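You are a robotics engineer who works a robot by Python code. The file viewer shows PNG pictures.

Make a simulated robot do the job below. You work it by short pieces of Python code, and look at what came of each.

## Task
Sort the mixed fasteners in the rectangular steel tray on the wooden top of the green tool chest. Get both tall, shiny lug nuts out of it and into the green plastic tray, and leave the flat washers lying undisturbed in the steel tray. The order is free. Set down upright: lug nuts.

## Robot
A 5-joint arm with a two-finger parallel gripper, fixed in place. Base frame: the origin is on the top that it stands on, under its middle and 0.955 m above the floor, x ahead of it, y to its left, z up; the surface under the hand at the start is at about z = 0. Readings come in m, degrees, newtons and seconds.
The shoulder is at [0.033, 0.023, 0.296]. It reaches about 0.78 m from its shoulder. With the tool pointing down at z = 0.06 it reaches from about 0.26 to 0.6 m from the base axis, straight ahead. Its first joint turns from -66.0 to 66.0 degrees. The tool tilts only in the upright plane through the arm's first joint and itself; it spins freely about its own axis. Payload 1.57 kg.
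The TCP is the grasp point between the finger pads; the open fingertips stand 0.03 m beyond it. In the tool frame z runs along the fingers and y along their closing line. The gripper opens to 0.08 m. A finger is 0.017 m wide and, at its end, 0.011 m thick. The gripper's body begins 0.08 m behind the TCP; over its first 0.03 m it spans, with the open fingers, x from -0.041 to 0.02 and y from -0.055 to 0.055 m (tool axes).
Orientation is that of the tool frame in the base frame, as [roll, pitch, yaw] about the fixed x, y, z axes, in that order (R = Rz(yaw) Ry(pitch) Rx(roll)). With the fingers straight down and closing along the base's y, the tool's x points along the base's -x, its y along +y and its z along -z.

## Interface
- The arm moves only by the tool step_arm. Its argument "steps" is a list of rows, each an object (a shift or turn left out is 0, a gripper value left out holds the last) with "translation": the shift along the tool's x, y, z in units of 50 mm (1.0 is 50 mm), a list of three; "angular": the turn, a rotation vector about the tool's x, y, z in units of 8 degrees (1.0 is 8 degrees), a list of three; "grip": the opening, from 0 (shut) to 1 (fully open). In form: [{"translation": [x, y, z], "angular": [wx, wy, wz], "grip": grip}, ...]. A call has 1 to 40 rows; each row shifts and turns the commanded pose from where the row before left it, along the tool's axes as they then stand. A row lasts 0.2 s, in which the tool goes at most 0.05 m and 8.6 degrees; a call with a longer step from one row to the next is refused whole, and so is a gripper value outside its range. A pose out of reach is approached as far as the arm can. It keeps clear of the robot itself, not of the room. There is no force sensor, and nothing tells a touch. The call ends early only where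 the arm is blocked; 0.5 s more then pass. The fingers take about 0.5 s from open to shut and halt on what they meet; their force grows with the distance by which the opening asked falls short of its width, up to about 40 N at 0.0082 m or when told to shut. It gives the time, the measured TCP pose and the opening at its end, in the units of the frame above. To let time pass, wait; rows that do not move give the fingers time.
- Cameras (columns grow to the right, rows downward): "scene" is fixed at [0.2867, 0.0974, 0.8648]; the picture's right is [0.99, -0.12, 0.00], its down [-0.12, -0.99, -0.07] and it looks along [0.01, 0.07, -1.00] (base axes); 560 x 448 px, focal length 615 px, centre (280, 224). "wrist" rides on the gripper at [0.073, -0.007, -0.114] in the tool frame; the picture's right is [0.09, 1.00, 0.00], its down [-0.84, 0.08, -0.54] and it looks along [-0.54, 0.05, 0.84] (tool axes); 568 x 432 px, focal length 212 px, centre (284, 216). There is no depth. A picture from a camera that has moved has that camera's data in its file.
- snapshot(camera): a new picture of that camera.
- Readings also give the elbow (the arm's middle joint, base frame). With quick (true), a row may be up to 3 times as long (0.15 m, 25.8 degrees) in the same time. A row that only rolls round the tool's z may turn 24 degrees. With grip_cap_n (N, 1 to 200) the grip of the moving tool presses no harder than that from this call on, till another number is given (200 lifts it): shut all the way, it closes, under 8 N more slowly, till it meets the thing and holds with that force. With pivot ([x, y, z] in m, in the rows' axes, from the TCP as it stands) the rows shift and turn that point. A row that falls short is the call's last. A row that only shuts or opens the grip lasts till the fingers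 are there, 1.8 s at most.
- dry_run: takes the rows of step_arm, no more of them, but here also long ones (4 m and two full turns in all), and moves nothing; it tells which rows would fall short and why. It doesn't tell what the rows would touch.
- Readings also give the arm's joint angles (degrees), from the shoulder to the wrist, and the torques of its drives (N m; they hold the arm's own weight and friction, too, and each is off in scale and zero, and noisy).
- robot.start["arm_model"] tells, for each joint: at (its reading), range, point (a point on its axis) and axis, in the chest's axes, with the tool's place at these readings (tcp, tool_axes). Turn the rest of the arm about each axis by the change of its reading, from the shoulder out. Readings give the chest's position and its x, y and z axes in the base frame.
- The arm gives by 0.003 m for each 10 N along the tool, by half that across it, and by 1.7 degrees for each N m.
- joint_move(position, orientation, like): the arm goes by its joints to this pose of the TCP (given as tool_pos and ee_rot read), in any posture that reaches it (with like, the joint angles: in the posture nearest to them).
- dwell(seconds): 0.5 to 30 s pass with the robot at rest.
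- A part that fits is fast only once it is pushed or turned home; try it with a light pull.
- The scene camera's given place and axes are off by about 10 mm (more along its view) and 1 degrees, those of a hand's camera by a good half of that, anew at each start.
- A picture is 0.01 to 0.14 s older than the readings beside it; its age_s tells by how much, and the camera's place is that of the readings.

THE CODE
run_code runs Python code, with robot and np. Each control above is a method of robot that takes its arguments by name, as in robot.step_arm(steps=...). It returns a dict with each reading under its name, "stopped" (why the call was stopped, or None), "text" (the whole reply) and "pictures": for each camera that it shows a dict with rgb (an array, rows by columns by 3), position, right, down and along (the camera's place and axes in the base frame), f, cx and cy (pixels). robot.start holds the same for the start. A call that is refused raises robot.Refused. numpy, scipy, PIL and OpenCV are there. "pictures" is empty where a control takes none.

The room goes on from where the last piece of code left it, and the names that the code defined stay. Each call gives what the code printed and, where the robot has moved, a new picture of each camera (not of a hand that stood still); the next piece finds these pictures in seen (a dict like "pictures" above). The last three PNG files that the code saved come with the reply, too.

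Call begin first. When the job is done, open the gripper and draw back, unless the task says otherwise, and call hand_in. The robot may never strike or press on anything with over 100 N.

Request:
begin()

```text
The code runs in /workdir/runs/start0.
time_s: 0.0
tool_pos: [0.378, 0.2625, 0.203]
ee_rot: [-179.9, 0.0, -179.9]
opening: 0.0799
joint angles: [-34.8, 25.7, 0.0, 88.2, 0.0, 66.1, 34.8]
joint torques: [-0.37, -7.13, 0.32, -3.65, 0.05, 0.06, -0.05]
elbow: [0.1408, 0.0991, 0.5159]
chest position: [-0.0001, -0.0008, 0.2957]
chest axes: [[1.0, 0.0, 0.0], [0.0, 1.0, 0.0], [0.0, 0.0, 1.0]]
at 0 s; pictures: scene, wrist
```

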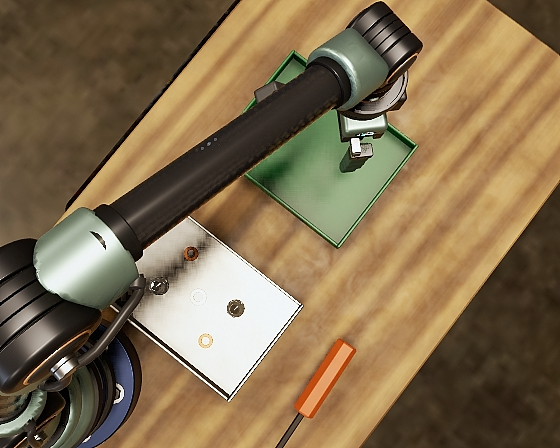

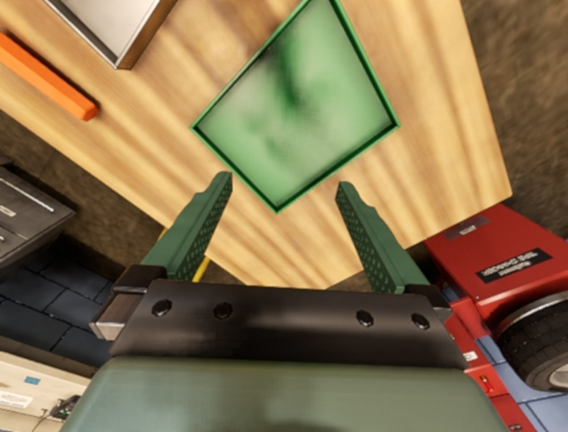

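```python
from PIL import Image
import json
s=robot.start
for k,v in s.items():
    if k not in('pictures',): print(k,':',v)
for c,p in s['pictures'].items():
    print(c,{k:v for k,v in p.items() if k!='rgb'})
im=Image.fromarray(s['pictures']['scene']['rgb'])
im.crop((110,190,330,420)).resize((1100,1150),Image.LANCZOS).save('a.png')
```

```text
stopped : None
text : time_s: 0.0
tool_pos: [0.378, 0.2625, 0.203]
ee_rot: [-179.9, 0.0, -179.9]
opening: 0.0799
joint angles: [-34.8, 25.7, 0.0, 88.2, 0.0, 66.1, 34.8]
joint torques: [-0.37, -7.13, 0.32, -3.65, 0.05, 0.06, -0.05]
elbow: [0.1408, 0.0991, 0.5159]
chest position: [-0.0001, -0.0008, 0.2957]
chest axes: [[1.0, 0.0, 0.0], [0.0, 1.0, 0.0], [0.0, 0.0, 1.0]]
time_s : 0.0
tool_pos : [0.378, 0.2625, 0.203]
ee_rot : [-179.9, 0.0, -179.9]
opening : 0.0799
joint angles : [-34.8, 25.7, 0.0, 88.2, 0.0, 66.1, 34.8]
joint torques : [-0.37, -7.13, 0.32, -3.65, 0.05, 0.06, -0.05]
elbow : [0.1408, 0.0991, 0.5159]
chest position : [-0.0001, -0.0008, 0.2957]
chest axes : [[1.0, 0.0, 0.0], [0.0, 1.0, 0.0], [0.0, 0.0, 1.0]]
arm_model : {'at': [-34.85, 25.71, 0.0, 88.17, -0.01, 66.11, 34.84], 'range': [[-64.0, 64.0], [-84.0, 118.0], [0.0, 0.0], [2.0, 147.0], [0.0, 0.0], [-107.0, 124.0], [-172.0, 172.0]], 'point': [[0.0, 0.0, -0.106], [0.0328, 0.0229, 0.0], [0.0603, 0.042, 0.0696], [0.1422, 0.099, 0.2218], [0.2227, 0.1551, 0.2044], [0.377, 0.2625, 0.1211], [0.377, 0.2625, 0.0611]], 'axis': [[0.0, 0.0, -1.0], [-0.5714, 0.8207, 0.0], [0.0, 0.0, 0.0], [-0.5714, 0.8207, 0.0], [0.0, 0.0, 0.0], [-0.5714, 0.8207, 0.0], [0.0001, 0.0001, -1.0]], 'slides': [False, False, False, False, False, False, False], 'tcp': [0.377, 0.2625, -0.0939], 'tool_axes': [[-1.0, -0.0001, -0.0001], [-0.0001, 1.0, 0.0001], [0.0001, 0.0001, -1.0]]}
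scene {'position': array([0.2867, 0.0974, 0.8648]), 'right': array([ 0.9923, -0.1237,  0.    ]), 'down': array([-0.1234, -0.9901, -0.0668]), 'along': array([ 0.0083,  0.0663, -0.9978]), 'f': 615.4, 'cx': 280.0, 'cy': 224.0, 'age_s': 0.067}
wrist {'position': array([0.304 , 0.2552, 0.3156]), 'right': array([-9.250e-02,  9.957e-01,  2.000e-04]), 'down': array([0.8366, 0.0776, 0.5422]), 'along': array([ 0.5399,  0.0503, -0.8403]), 'f': 211.5, 'cx': 284.0, 'cy': 216.0, 'age_s': 0.049}
at 0 s; pictures: a.png
```

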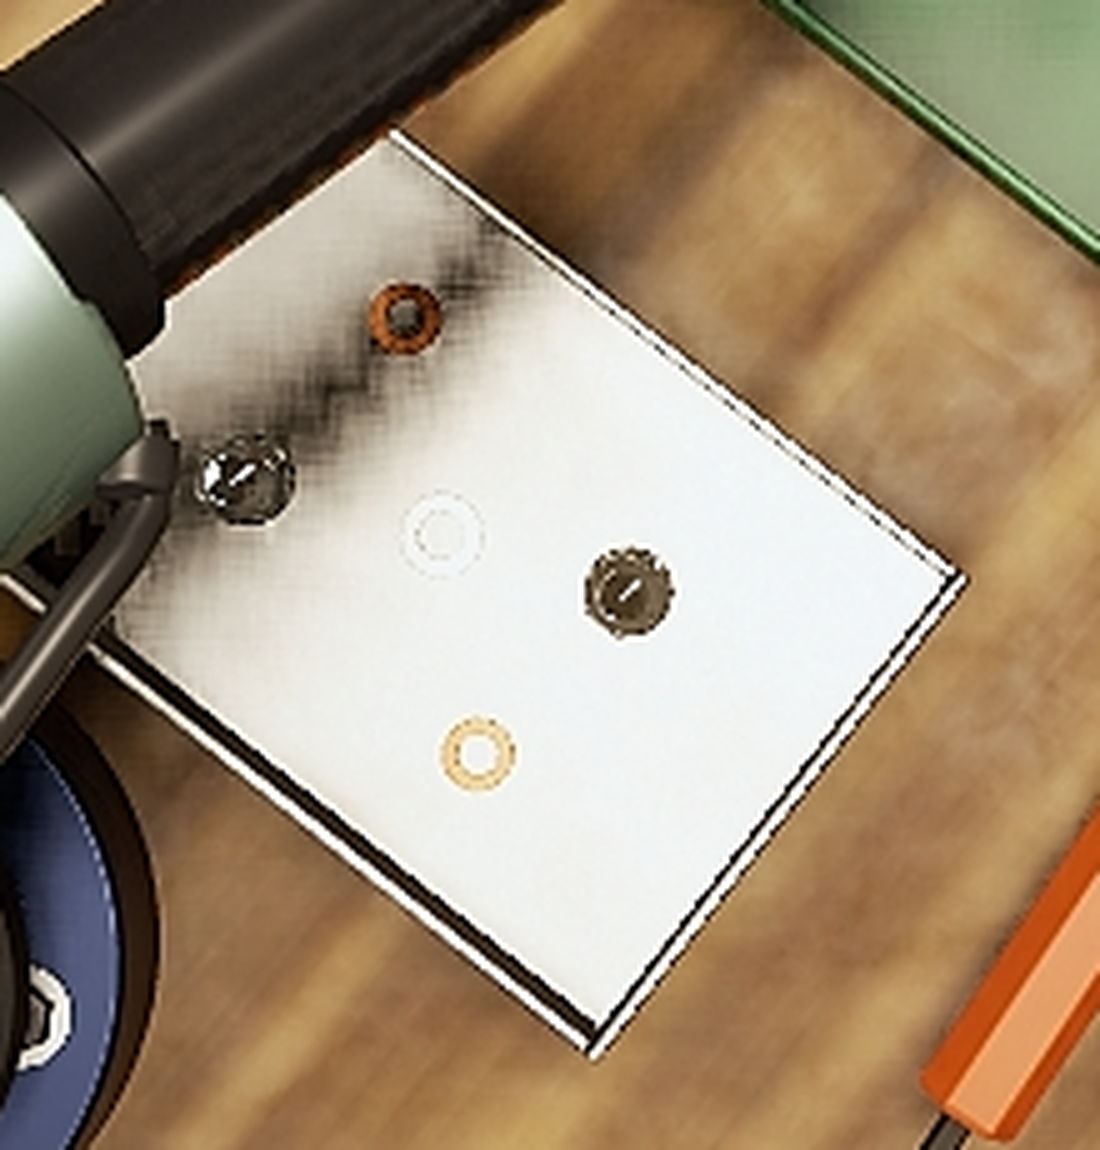

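```python
from scipy.spatial.transform import Rotation as Rot
import cv2
AX=np.array([-0.0001,-0.0008])
def Rof(phi,th,psi=0):
    t=np.radians(th)
    R=np.array([[-np.cos(t),0,np.sin(t)],[0,1,0],[-np.sin(t),0,-np.cos(t)]]).T
    return Rot.from_euler('z',phi,degrees=True).as_matrix()@R@Rot.from_euler('z',psi,degrees=True).as_matrix()
def pose(c):
    r,phi,z,th,psi=c
    return np.array([AX[0]+r*np.cos(np.radians(phi)),AX[1]+r*np.sin(np.radians(phi)),z]),Rof(phi,th,psi)
def cyl(p,R):
    d=np.array(p[:2])-AX
    r=np.hypot(*d);phi=np.degrees(np.arctan2(d[1],d[0]))
    zz=Rot.from_euler('z',-phi,degrees=True).apply(R[:,2])
    th=np.degrees(np.arctan2(-zz[0],-zz[2]))
    M=Rof(phi,th).T@R
    return np.array([r,phi,p[2],th,np.degrees(np.arctan2(M[1,0],M[0,0]))])
def meas(o): return np.array(o['tool_pos']),Rot.from_euler('xyz',o['ee_rot'],degrees=True).as_matrix()
last=robot.start
def plan(c1,step=0.03,ang=6,start=None,grip=None):
    p,R=start if start is not None else meas(last)
    c0=cyl(p,R);c1=np.array(c1,float)
    p1,R1=pose(c1)
    L=np.sqrt((c1[0]-c0[0])**2+(c1[2]-c0[2])**2+(max(c0[0],c1[0])*np.radians(c1[1]-c0[1]))**2)
    A=np.degrees(Rot.from_matrix(R.T@R1).magnitude())
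    n=int(max(1,np.ceil(L/step),np.ceil(A/ang)))
    rows=[]
    for i in range(1,n+1):
        q,Q=pose(c0+(c1-c0)*i/n)
        row={'translation':(R.T@(q-p)/0.05).tolist(),'angular':(np.degrees(Rot.from_matrix(R.T@Q).as_rotvec())/8).tolist()}
        if grip is not None: row['grip']=grip
        rows.append(row);p,R=q,Q
    return rows
def rep(o):
    print('t',o['time_s'],'stopped',o['stopped'],'pos',o['tool_pos'],'cyl',np.round(cyl(*meas(o)),4),'open',o['opening'],'q',o['joint angles'],'tq',o['joint torques'])
def go(c1,step=0.03,ang=6,grip=None,**kw):
    global last
    rows=plan(c1,step,ang,grip=grip)
    last=robot.step_arm(steps=rows,**kw);rep(last);return last
def ray(pic,u,v):
    d=pic['along']+pic['right']*(u-pic['cx'])/pic['f']+pic['down']*(v-pic['cy'])/pic['f']
    return np.array(pic['position']),d
def hit(pic,u,v,z):
    o,d=ray(pic,u,v);return o+d*(z-o[2])/d[2]
def proj(pic,P):
    d=np.array(P)-pic['position'];w=d@pic['along']
    return np.array([pic['cx']+pic['f']*(d@pic['right'])/w,pic['cy']+pic['f']*(d@pic['down'])/w])
def crop(pic,box,k,name):
    im=Image.fromarray(pic['rgb']).crop(box);im.resize((im.width*k,im.height*k),Image.BICUBIC).save(name)
np.set_printoptions(suppress=True,precision=4,linewidth=160)
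S0=robot.start['pictures']['scene'];W0=robot.start['pictures']['wrist']
print(cyl(*meas(last)))
for uv in[(159,286),(236,308)]: print(hit(S0,*uv,0.02))
for uv in[(188,216),(303,305),(229,401),(338,247),(417,147),(294,51),(243,172)]: print(uv,hit(S0,*uv,0.02))
print(robot.dry_run(steps=plan([0.40,-35,0.22,0,0]))['text'])
print(robot.dry_run(steps=plan([0.2,25,0.13,30,0]))['text'])
```

```text
[ 0.4607 34.8525  0.203   0.057  34.7525]
[0.1191 0.0897 0.02  ]
[0.22   0.0471 0.02  ]
(188, 216) [0.1694 0.1802 0.02  ]
(303, 305) [0.3112 0.0398 0.02  ]
(229, 401) [ 0.1958 -0.0756  0.02  ]
(338, 247) [0.3688 0.1123 0.02  ]
(417, 147) [0.4956 0.2363 0.02  ]
(294, 51) [0.3433 0.3924 0.02  ]
(243, 172) [0.2518 0.2314 0.02  ]
every row is in reach
every row is in reach
at 0 s; pictures: scene, wrist
```

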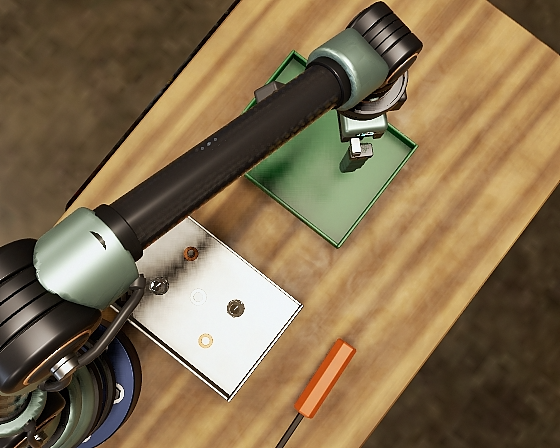

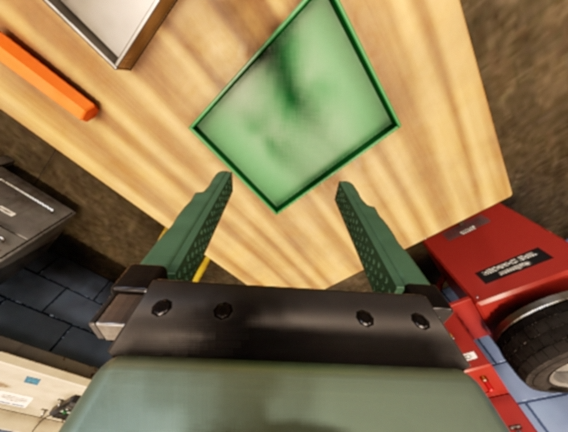

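```python
o=go([0.33,-20,0.22,10,0],step=0.04)
print(o['pictures'].keys())
```

```text
t 3.0 stopped None pos [0.3081, -0.111, 0.2179] cyl [  0.3273 -19.675    0.2179  10.1999   0.2214] open 0.0799 q [20.0, 5.4, 0.0, 112.5, 0.0, 72.2, -0.1] tq [-1.11, -4.05, 0.48, -3.49, 0.05, 0.26, -0.01]
dict_keys([])
at 3 s; pictures: scene, wrist
```

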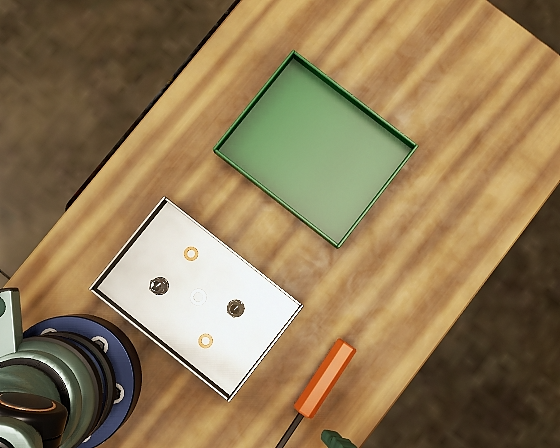

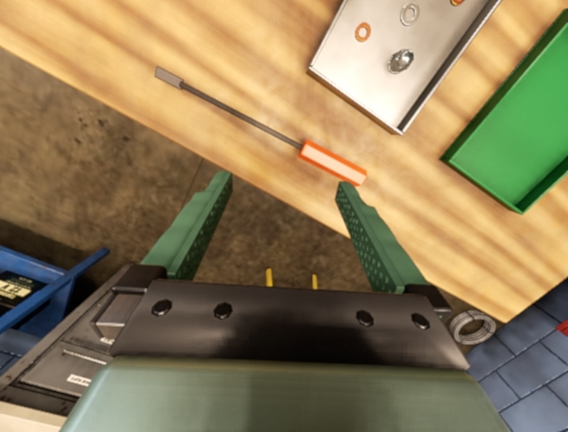

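```python
S1=seen['scene'];W1=seen['wrist']
crop(S1,(80,185,315,410),5,'a.png')
last=robot.dwell(seconds=0.5);rep(last)
o=go([0.24,15,0.15,25,0],step=0.03)
last=robot.dwell(seconds=0.5);rep(last)
```

```text
t 3.6 stopped None pos [0.3085, -0.1105, 0.2179] cyl [  0.3275 -19.5691   0.2179  10.1999   0.2273] open 0.0799 q [19.9, 5.5, 0.0, 112.5, 0.0, 72.3, 0.0] tq [-0.57, -4.54, 0.38, -3.11, 0.0, 0.24, -0.07]
t 5.6 stopped None pos [0.2326, 0.0589, 0.1497] cyl [ 0.2402 14.3891  0.1497 24.7007 -0.2825] open 0.0799 q [-14.4, 8.9, 0.0, 127.3, 0.0, 68.6, -0.4] tq [-0.45, -4.5, 0.28, -2.56, 0.05, 0.49, -0.11]
t 6.1 stopped None pos [0.2332, 0.0594, 0.1507] cyl [ 0.2409 14.4688  0.1507 24.6006 -0.2102] open 0.0799 q [-14.2, 8.7, 0.0, 127.2, 0.0, 68.8, -0.5] tq [-0.28, -3.74, 0.11, -2.42, 0.0, 0.42, -0.04]
at 6 s; pictures: scene, wrist, a.png
```

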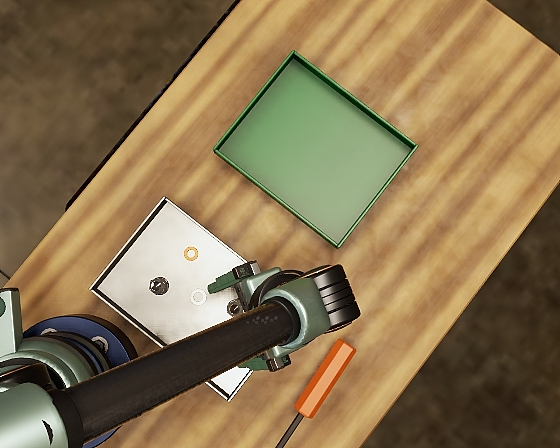

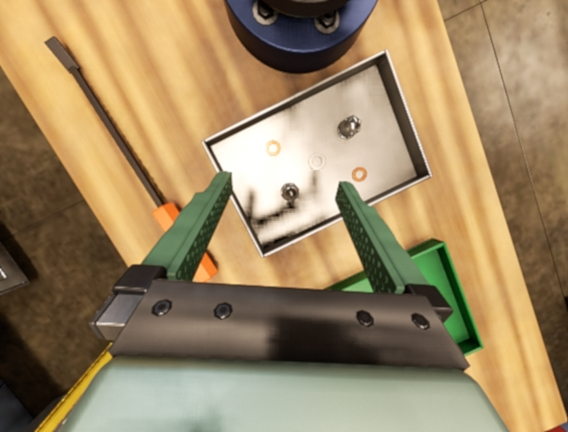

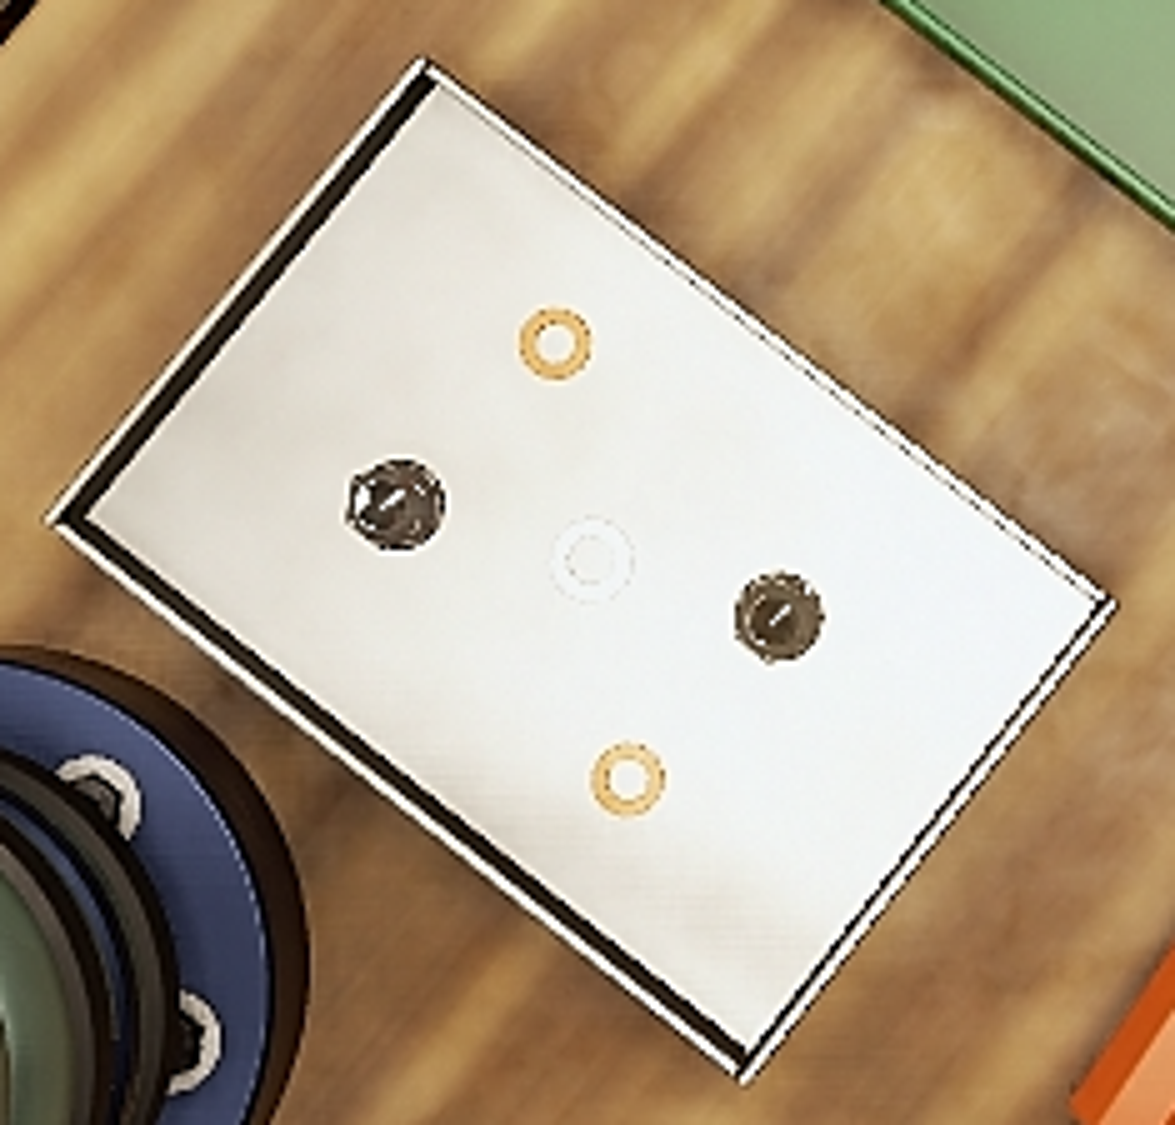

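```python
V=[('w1',W1),('w2',seen['wrist'])]
SV=[('s2',seen['scene'])]
def snap(name,scene=False):
    global last
    last=robot.dwell(seconds=0.5)
    o=robot.snapshot(camera='wrist');p=dict(o['pictures']['wrist']);p['tool']=meas(last);V.append((name,p))
    if scene:
        o=robot.snapshot(camera='scene');q=dict(o['pictures']['scene']);q['tool']=meas(last);SV.append((name,q))
    return p
go([0.21,20,0.10,30,0]);p3=snap('w3',True)
go([0.30,20,0.10,30,0]);p4=snap('w4',True)
Image.fromarray(np.hstack([p3['rgb'],p4['rgb']])).resize((568*3,432*3//2),Image.BICUBIC).save('a.png')
crop(p3,(190,60,450,280),5,'b.png')
```

```text
t 7.1 stopped None pos [0.1966, 0.0708, 0.0993] cyl [ 0.2093 20.0018  0.0993 30.1002  0.1746] open 0.0799 q [-20.0, 18.0, 0.0, 131.5, 0.0, 60.7, 0.1] tq [-0.19, -3.92, 0.27, -1.65, 0.05, 0.61, -0.12]
t 8.7 stopped None pos [0.2823, 0.1006, 0.099] cyl [ 0.3001 19.7514  0.099  30.4001 -0.0419] open 0.0799 q [-19.7, 31.9, 0.0, 108.3, 0.0, 70.1, -0.1] tq [-0.33, -6.87, 0.33, -1.94, 0.04, 0.4, -0.01]
at 9 s; pictures: scene, wrist, a.png, b.png
```

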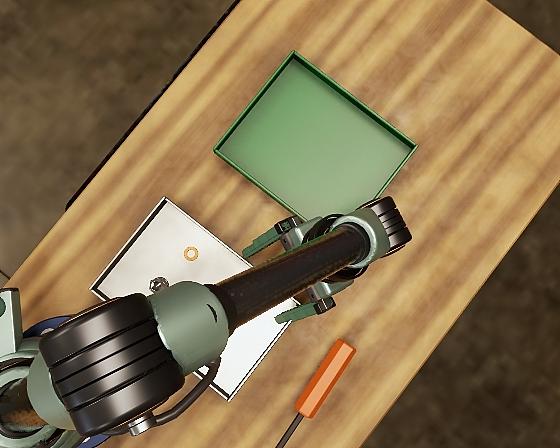

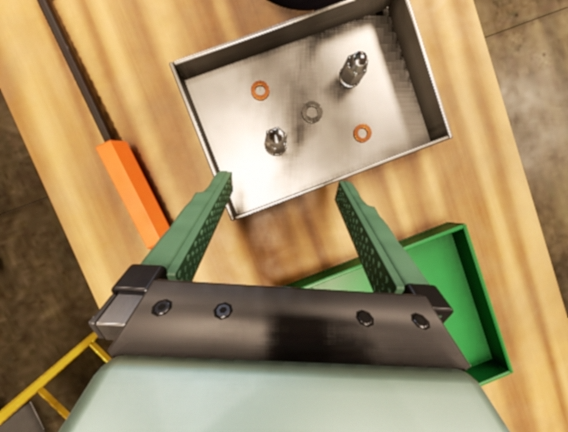

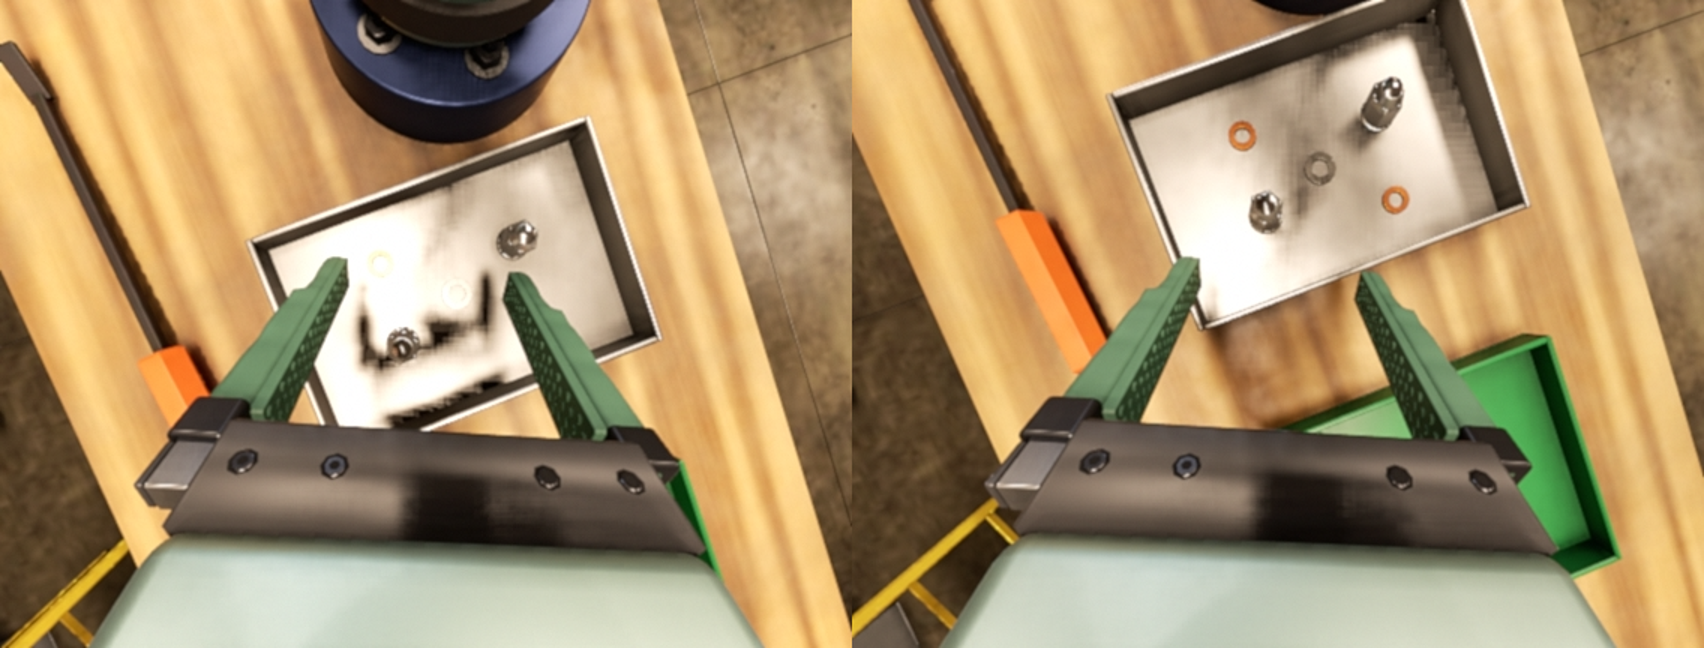

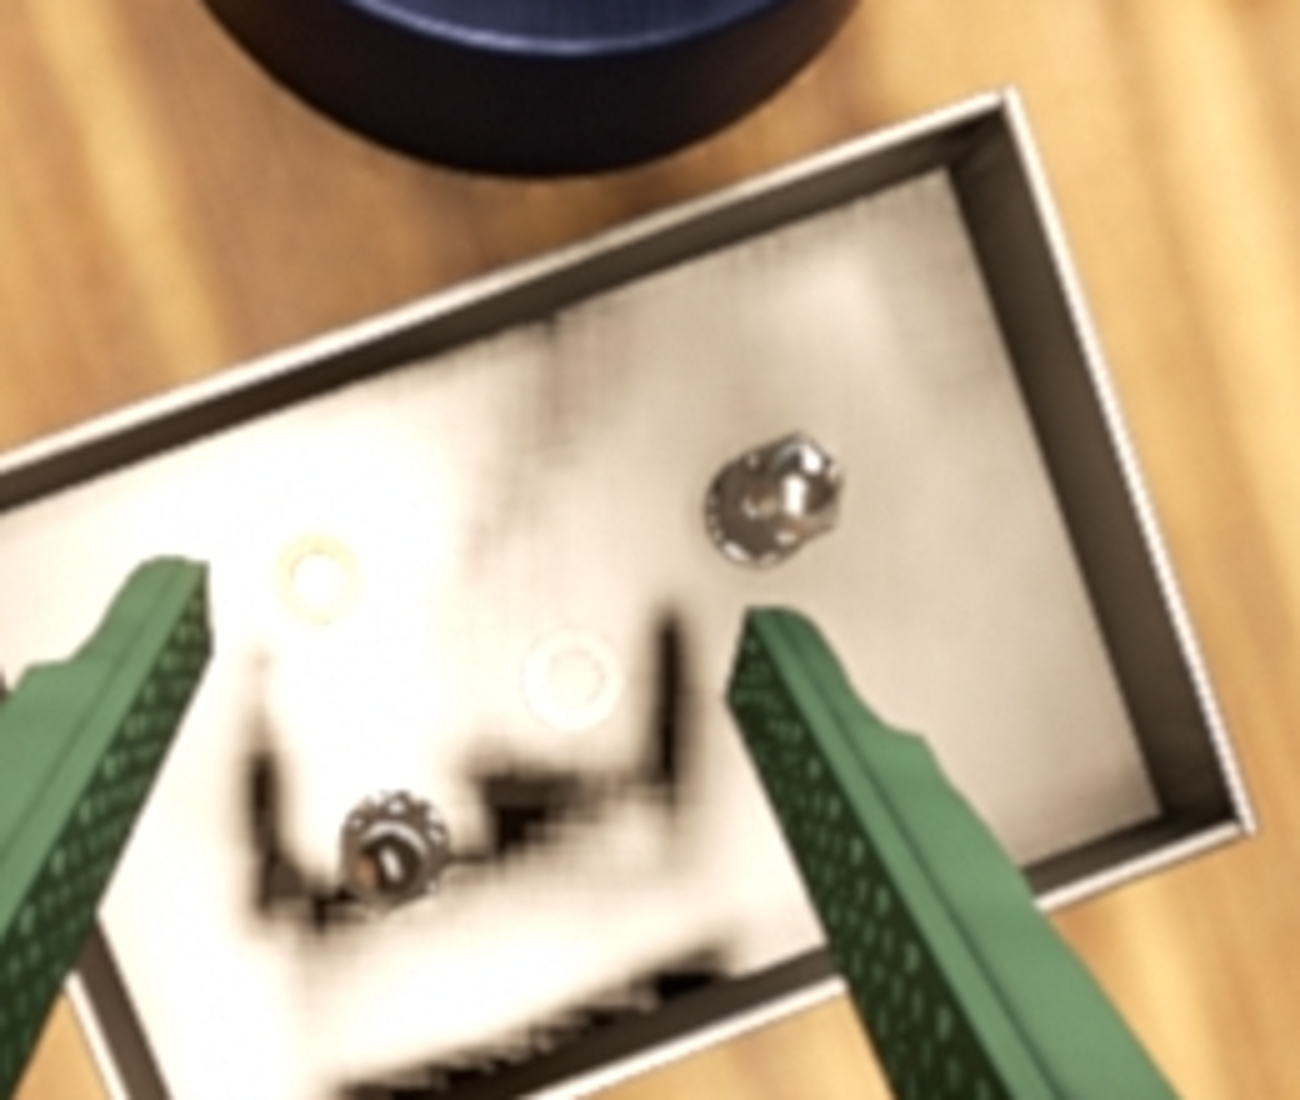

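```python
print(robot.dry_run(steps=plan([0.27,20,0.10,30,165]))['text'])
go([0.27,20,0.10,30,80],ang=7);p5=snap('w5',True)
go([0.27,20,0.10,30,165],ang=7);p6=snap('w6',True)
Image.fromarray(np.hstack([p5['rgb'],p6['rgb']])).resize((568*3,432*3//2),Image.BICUBIC).save('a.png')
```

```text
every row is in reach
t 12.0 stopped None pos [0.2529, 0.0927, 0.1008] cyl [ 0.2697 20.2826  0.1008 29.5724 80.183 ] open 0.0799 q [-20.1, 26.4, 0.0, 116.9, 0.0, 66.3, 80.0] tq [-0.71, -5.68, 0.14, -1.98, 0.04, 0.39, -0.04]
t 15.5 stopped None pos [0.2537, 0.0919, 0.101] cyl [  0.2702  20.0646   0.101   29.9769 164.8642] open 0.0799 q [-19.7, 27.0, 0.0, 116.3, 0.0, 66.8, 164.7] tq [-1.06, -6.26, 0.24, -1.63, 0.06, 0.4, 0.0]
at 16 s; pictures: scene, wrist, a.png
```

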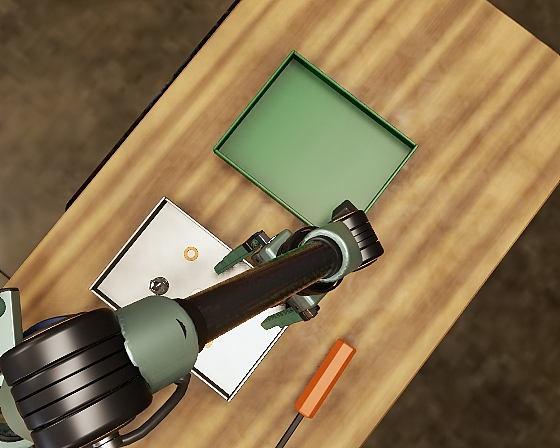

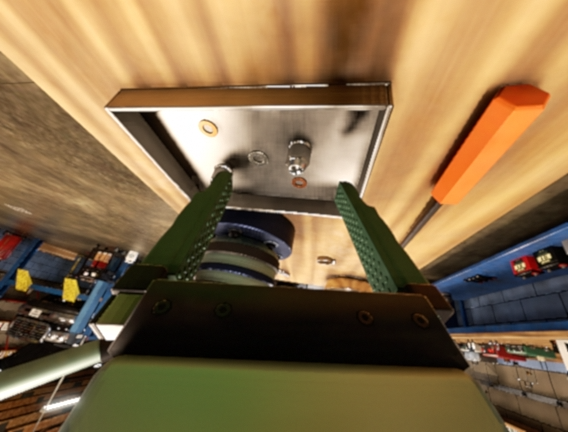

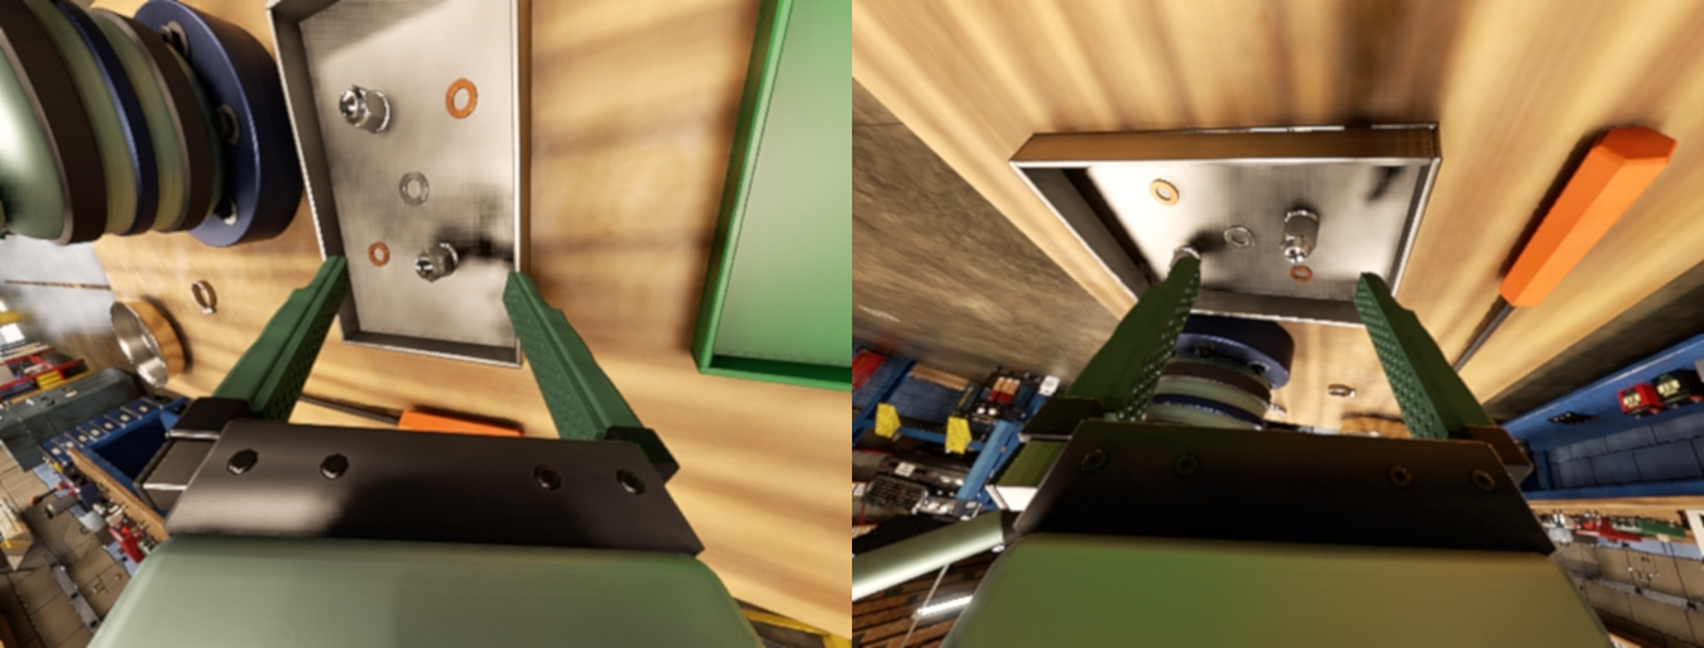

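```python
crop(p5,(200,30,360,250),6,'a.png')
crop(p6,(180,100,340,220),8,'b.png')
crop(p4,(230,30,390,170),8,'c.png')
```

```text
at 16 s; pictures: a.png, b.png, c.png
```

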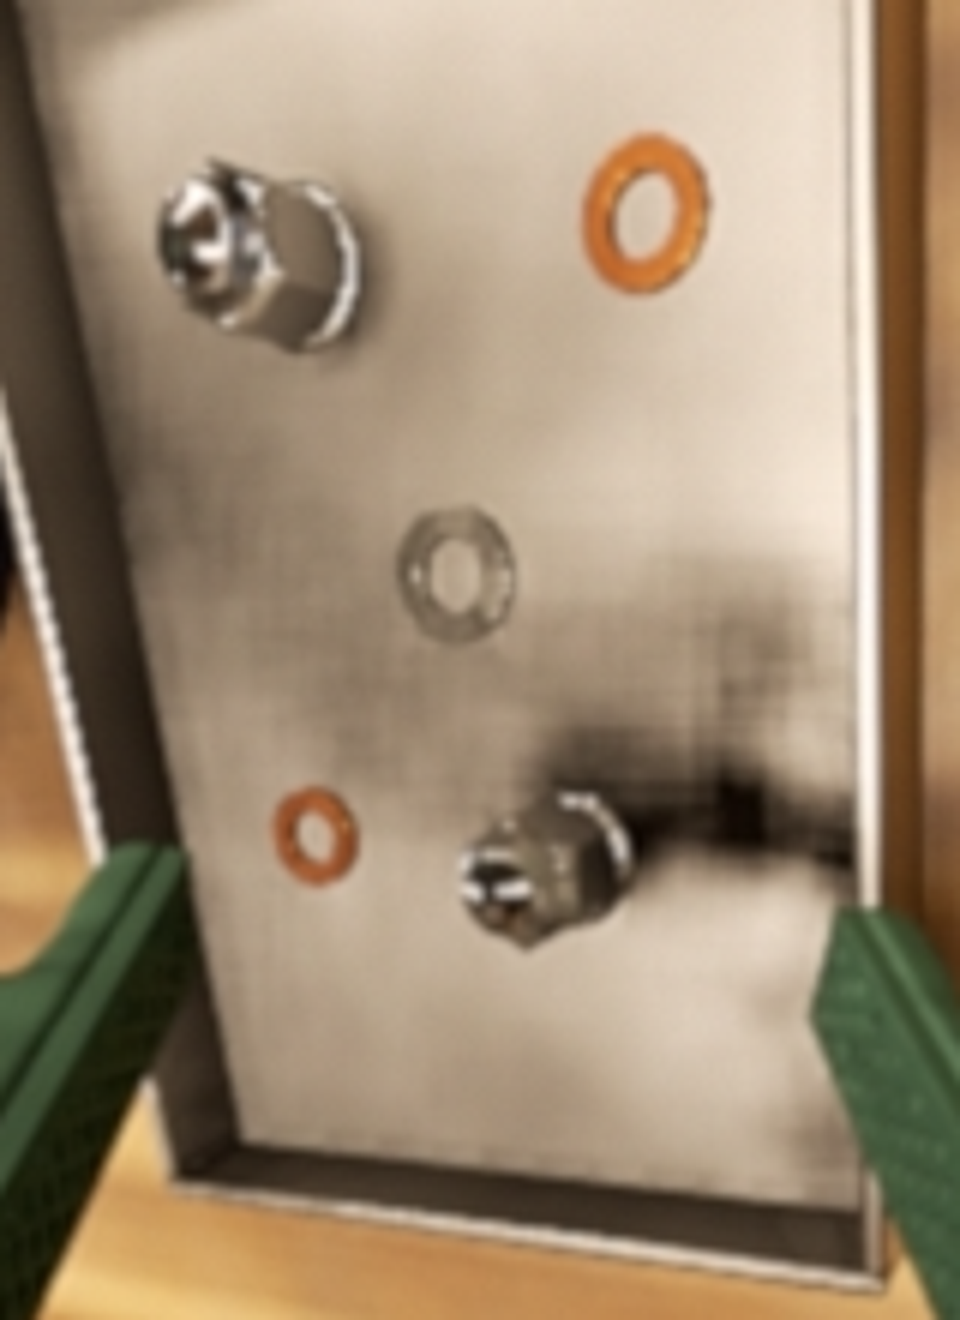

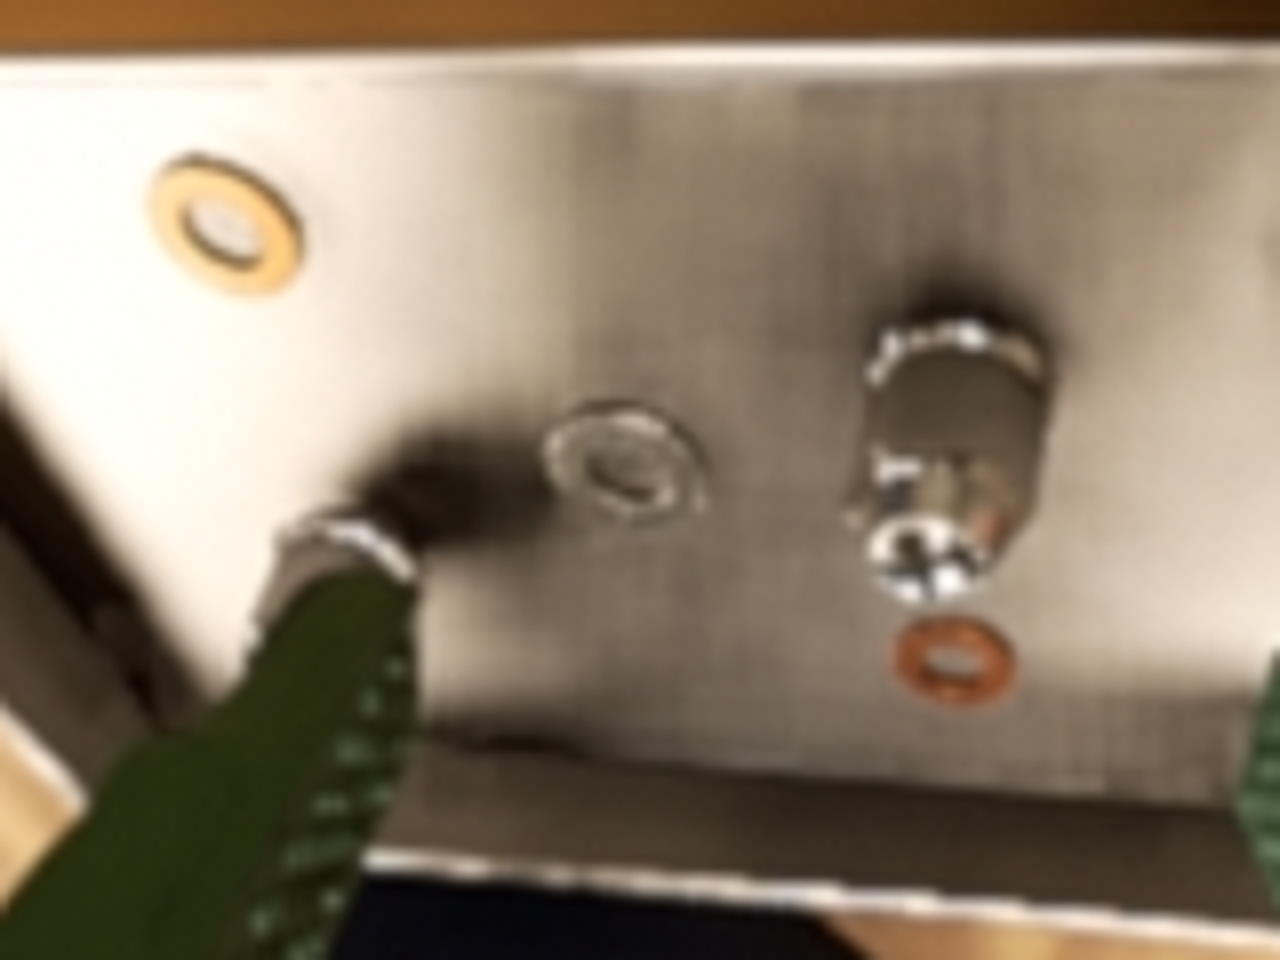

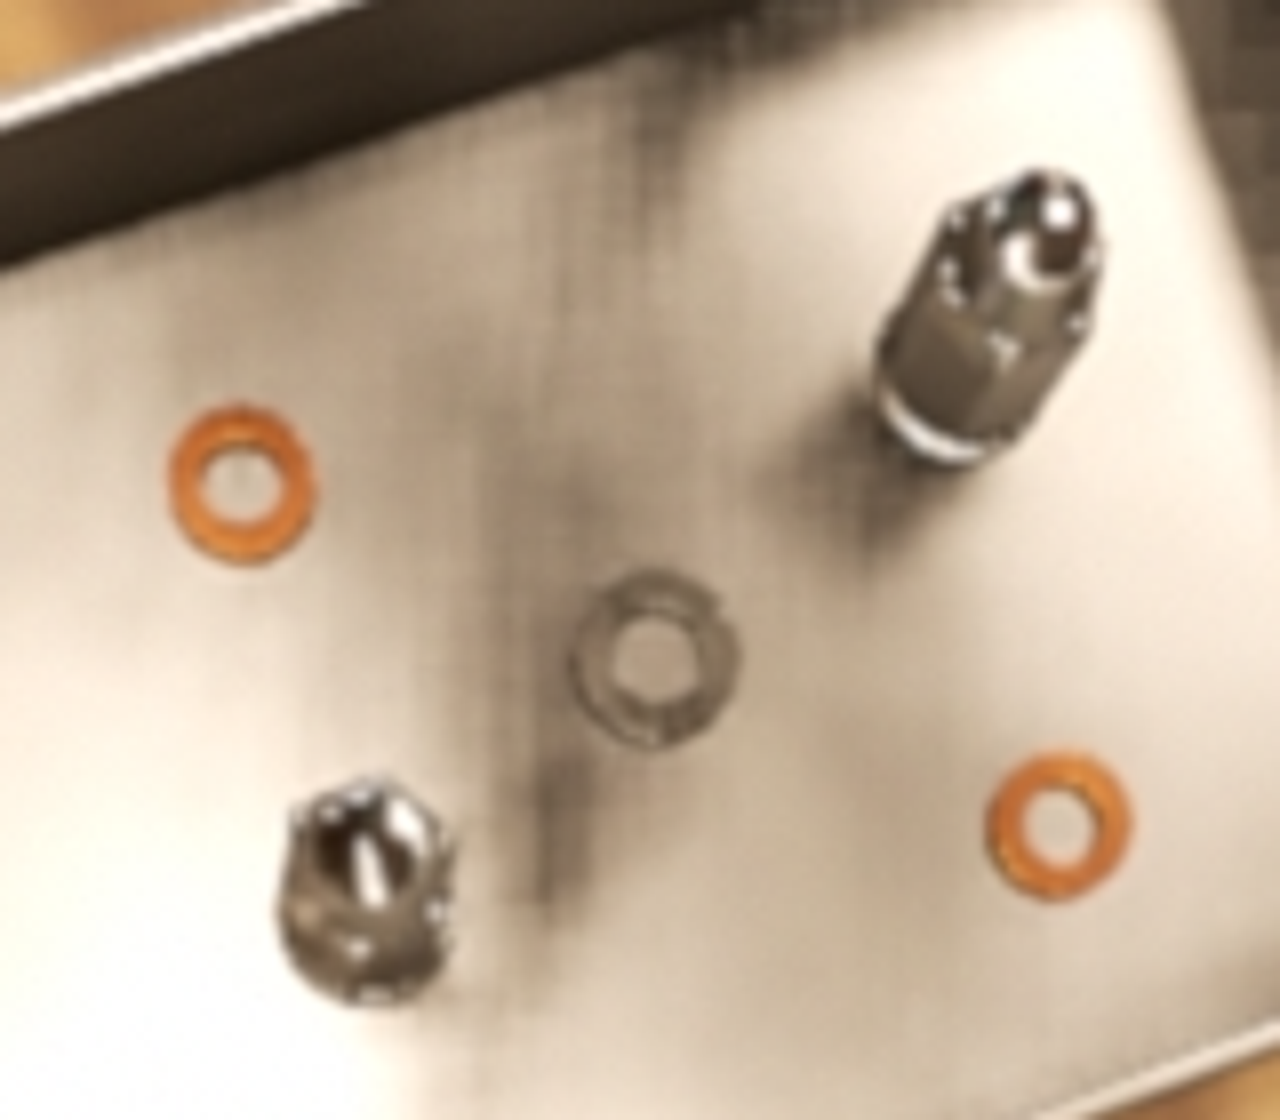

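```python
D=dict(V)
crop(D['w2'],(190,35,490,275),5,'a.png')
crop(D['w4'],(160,0,530,390),4,'b.png')
crop(D['w1'],(295,0,568,225),5,'c.png')
```

```text
at 16 s; pictures: a.png, b.png, c.png
```

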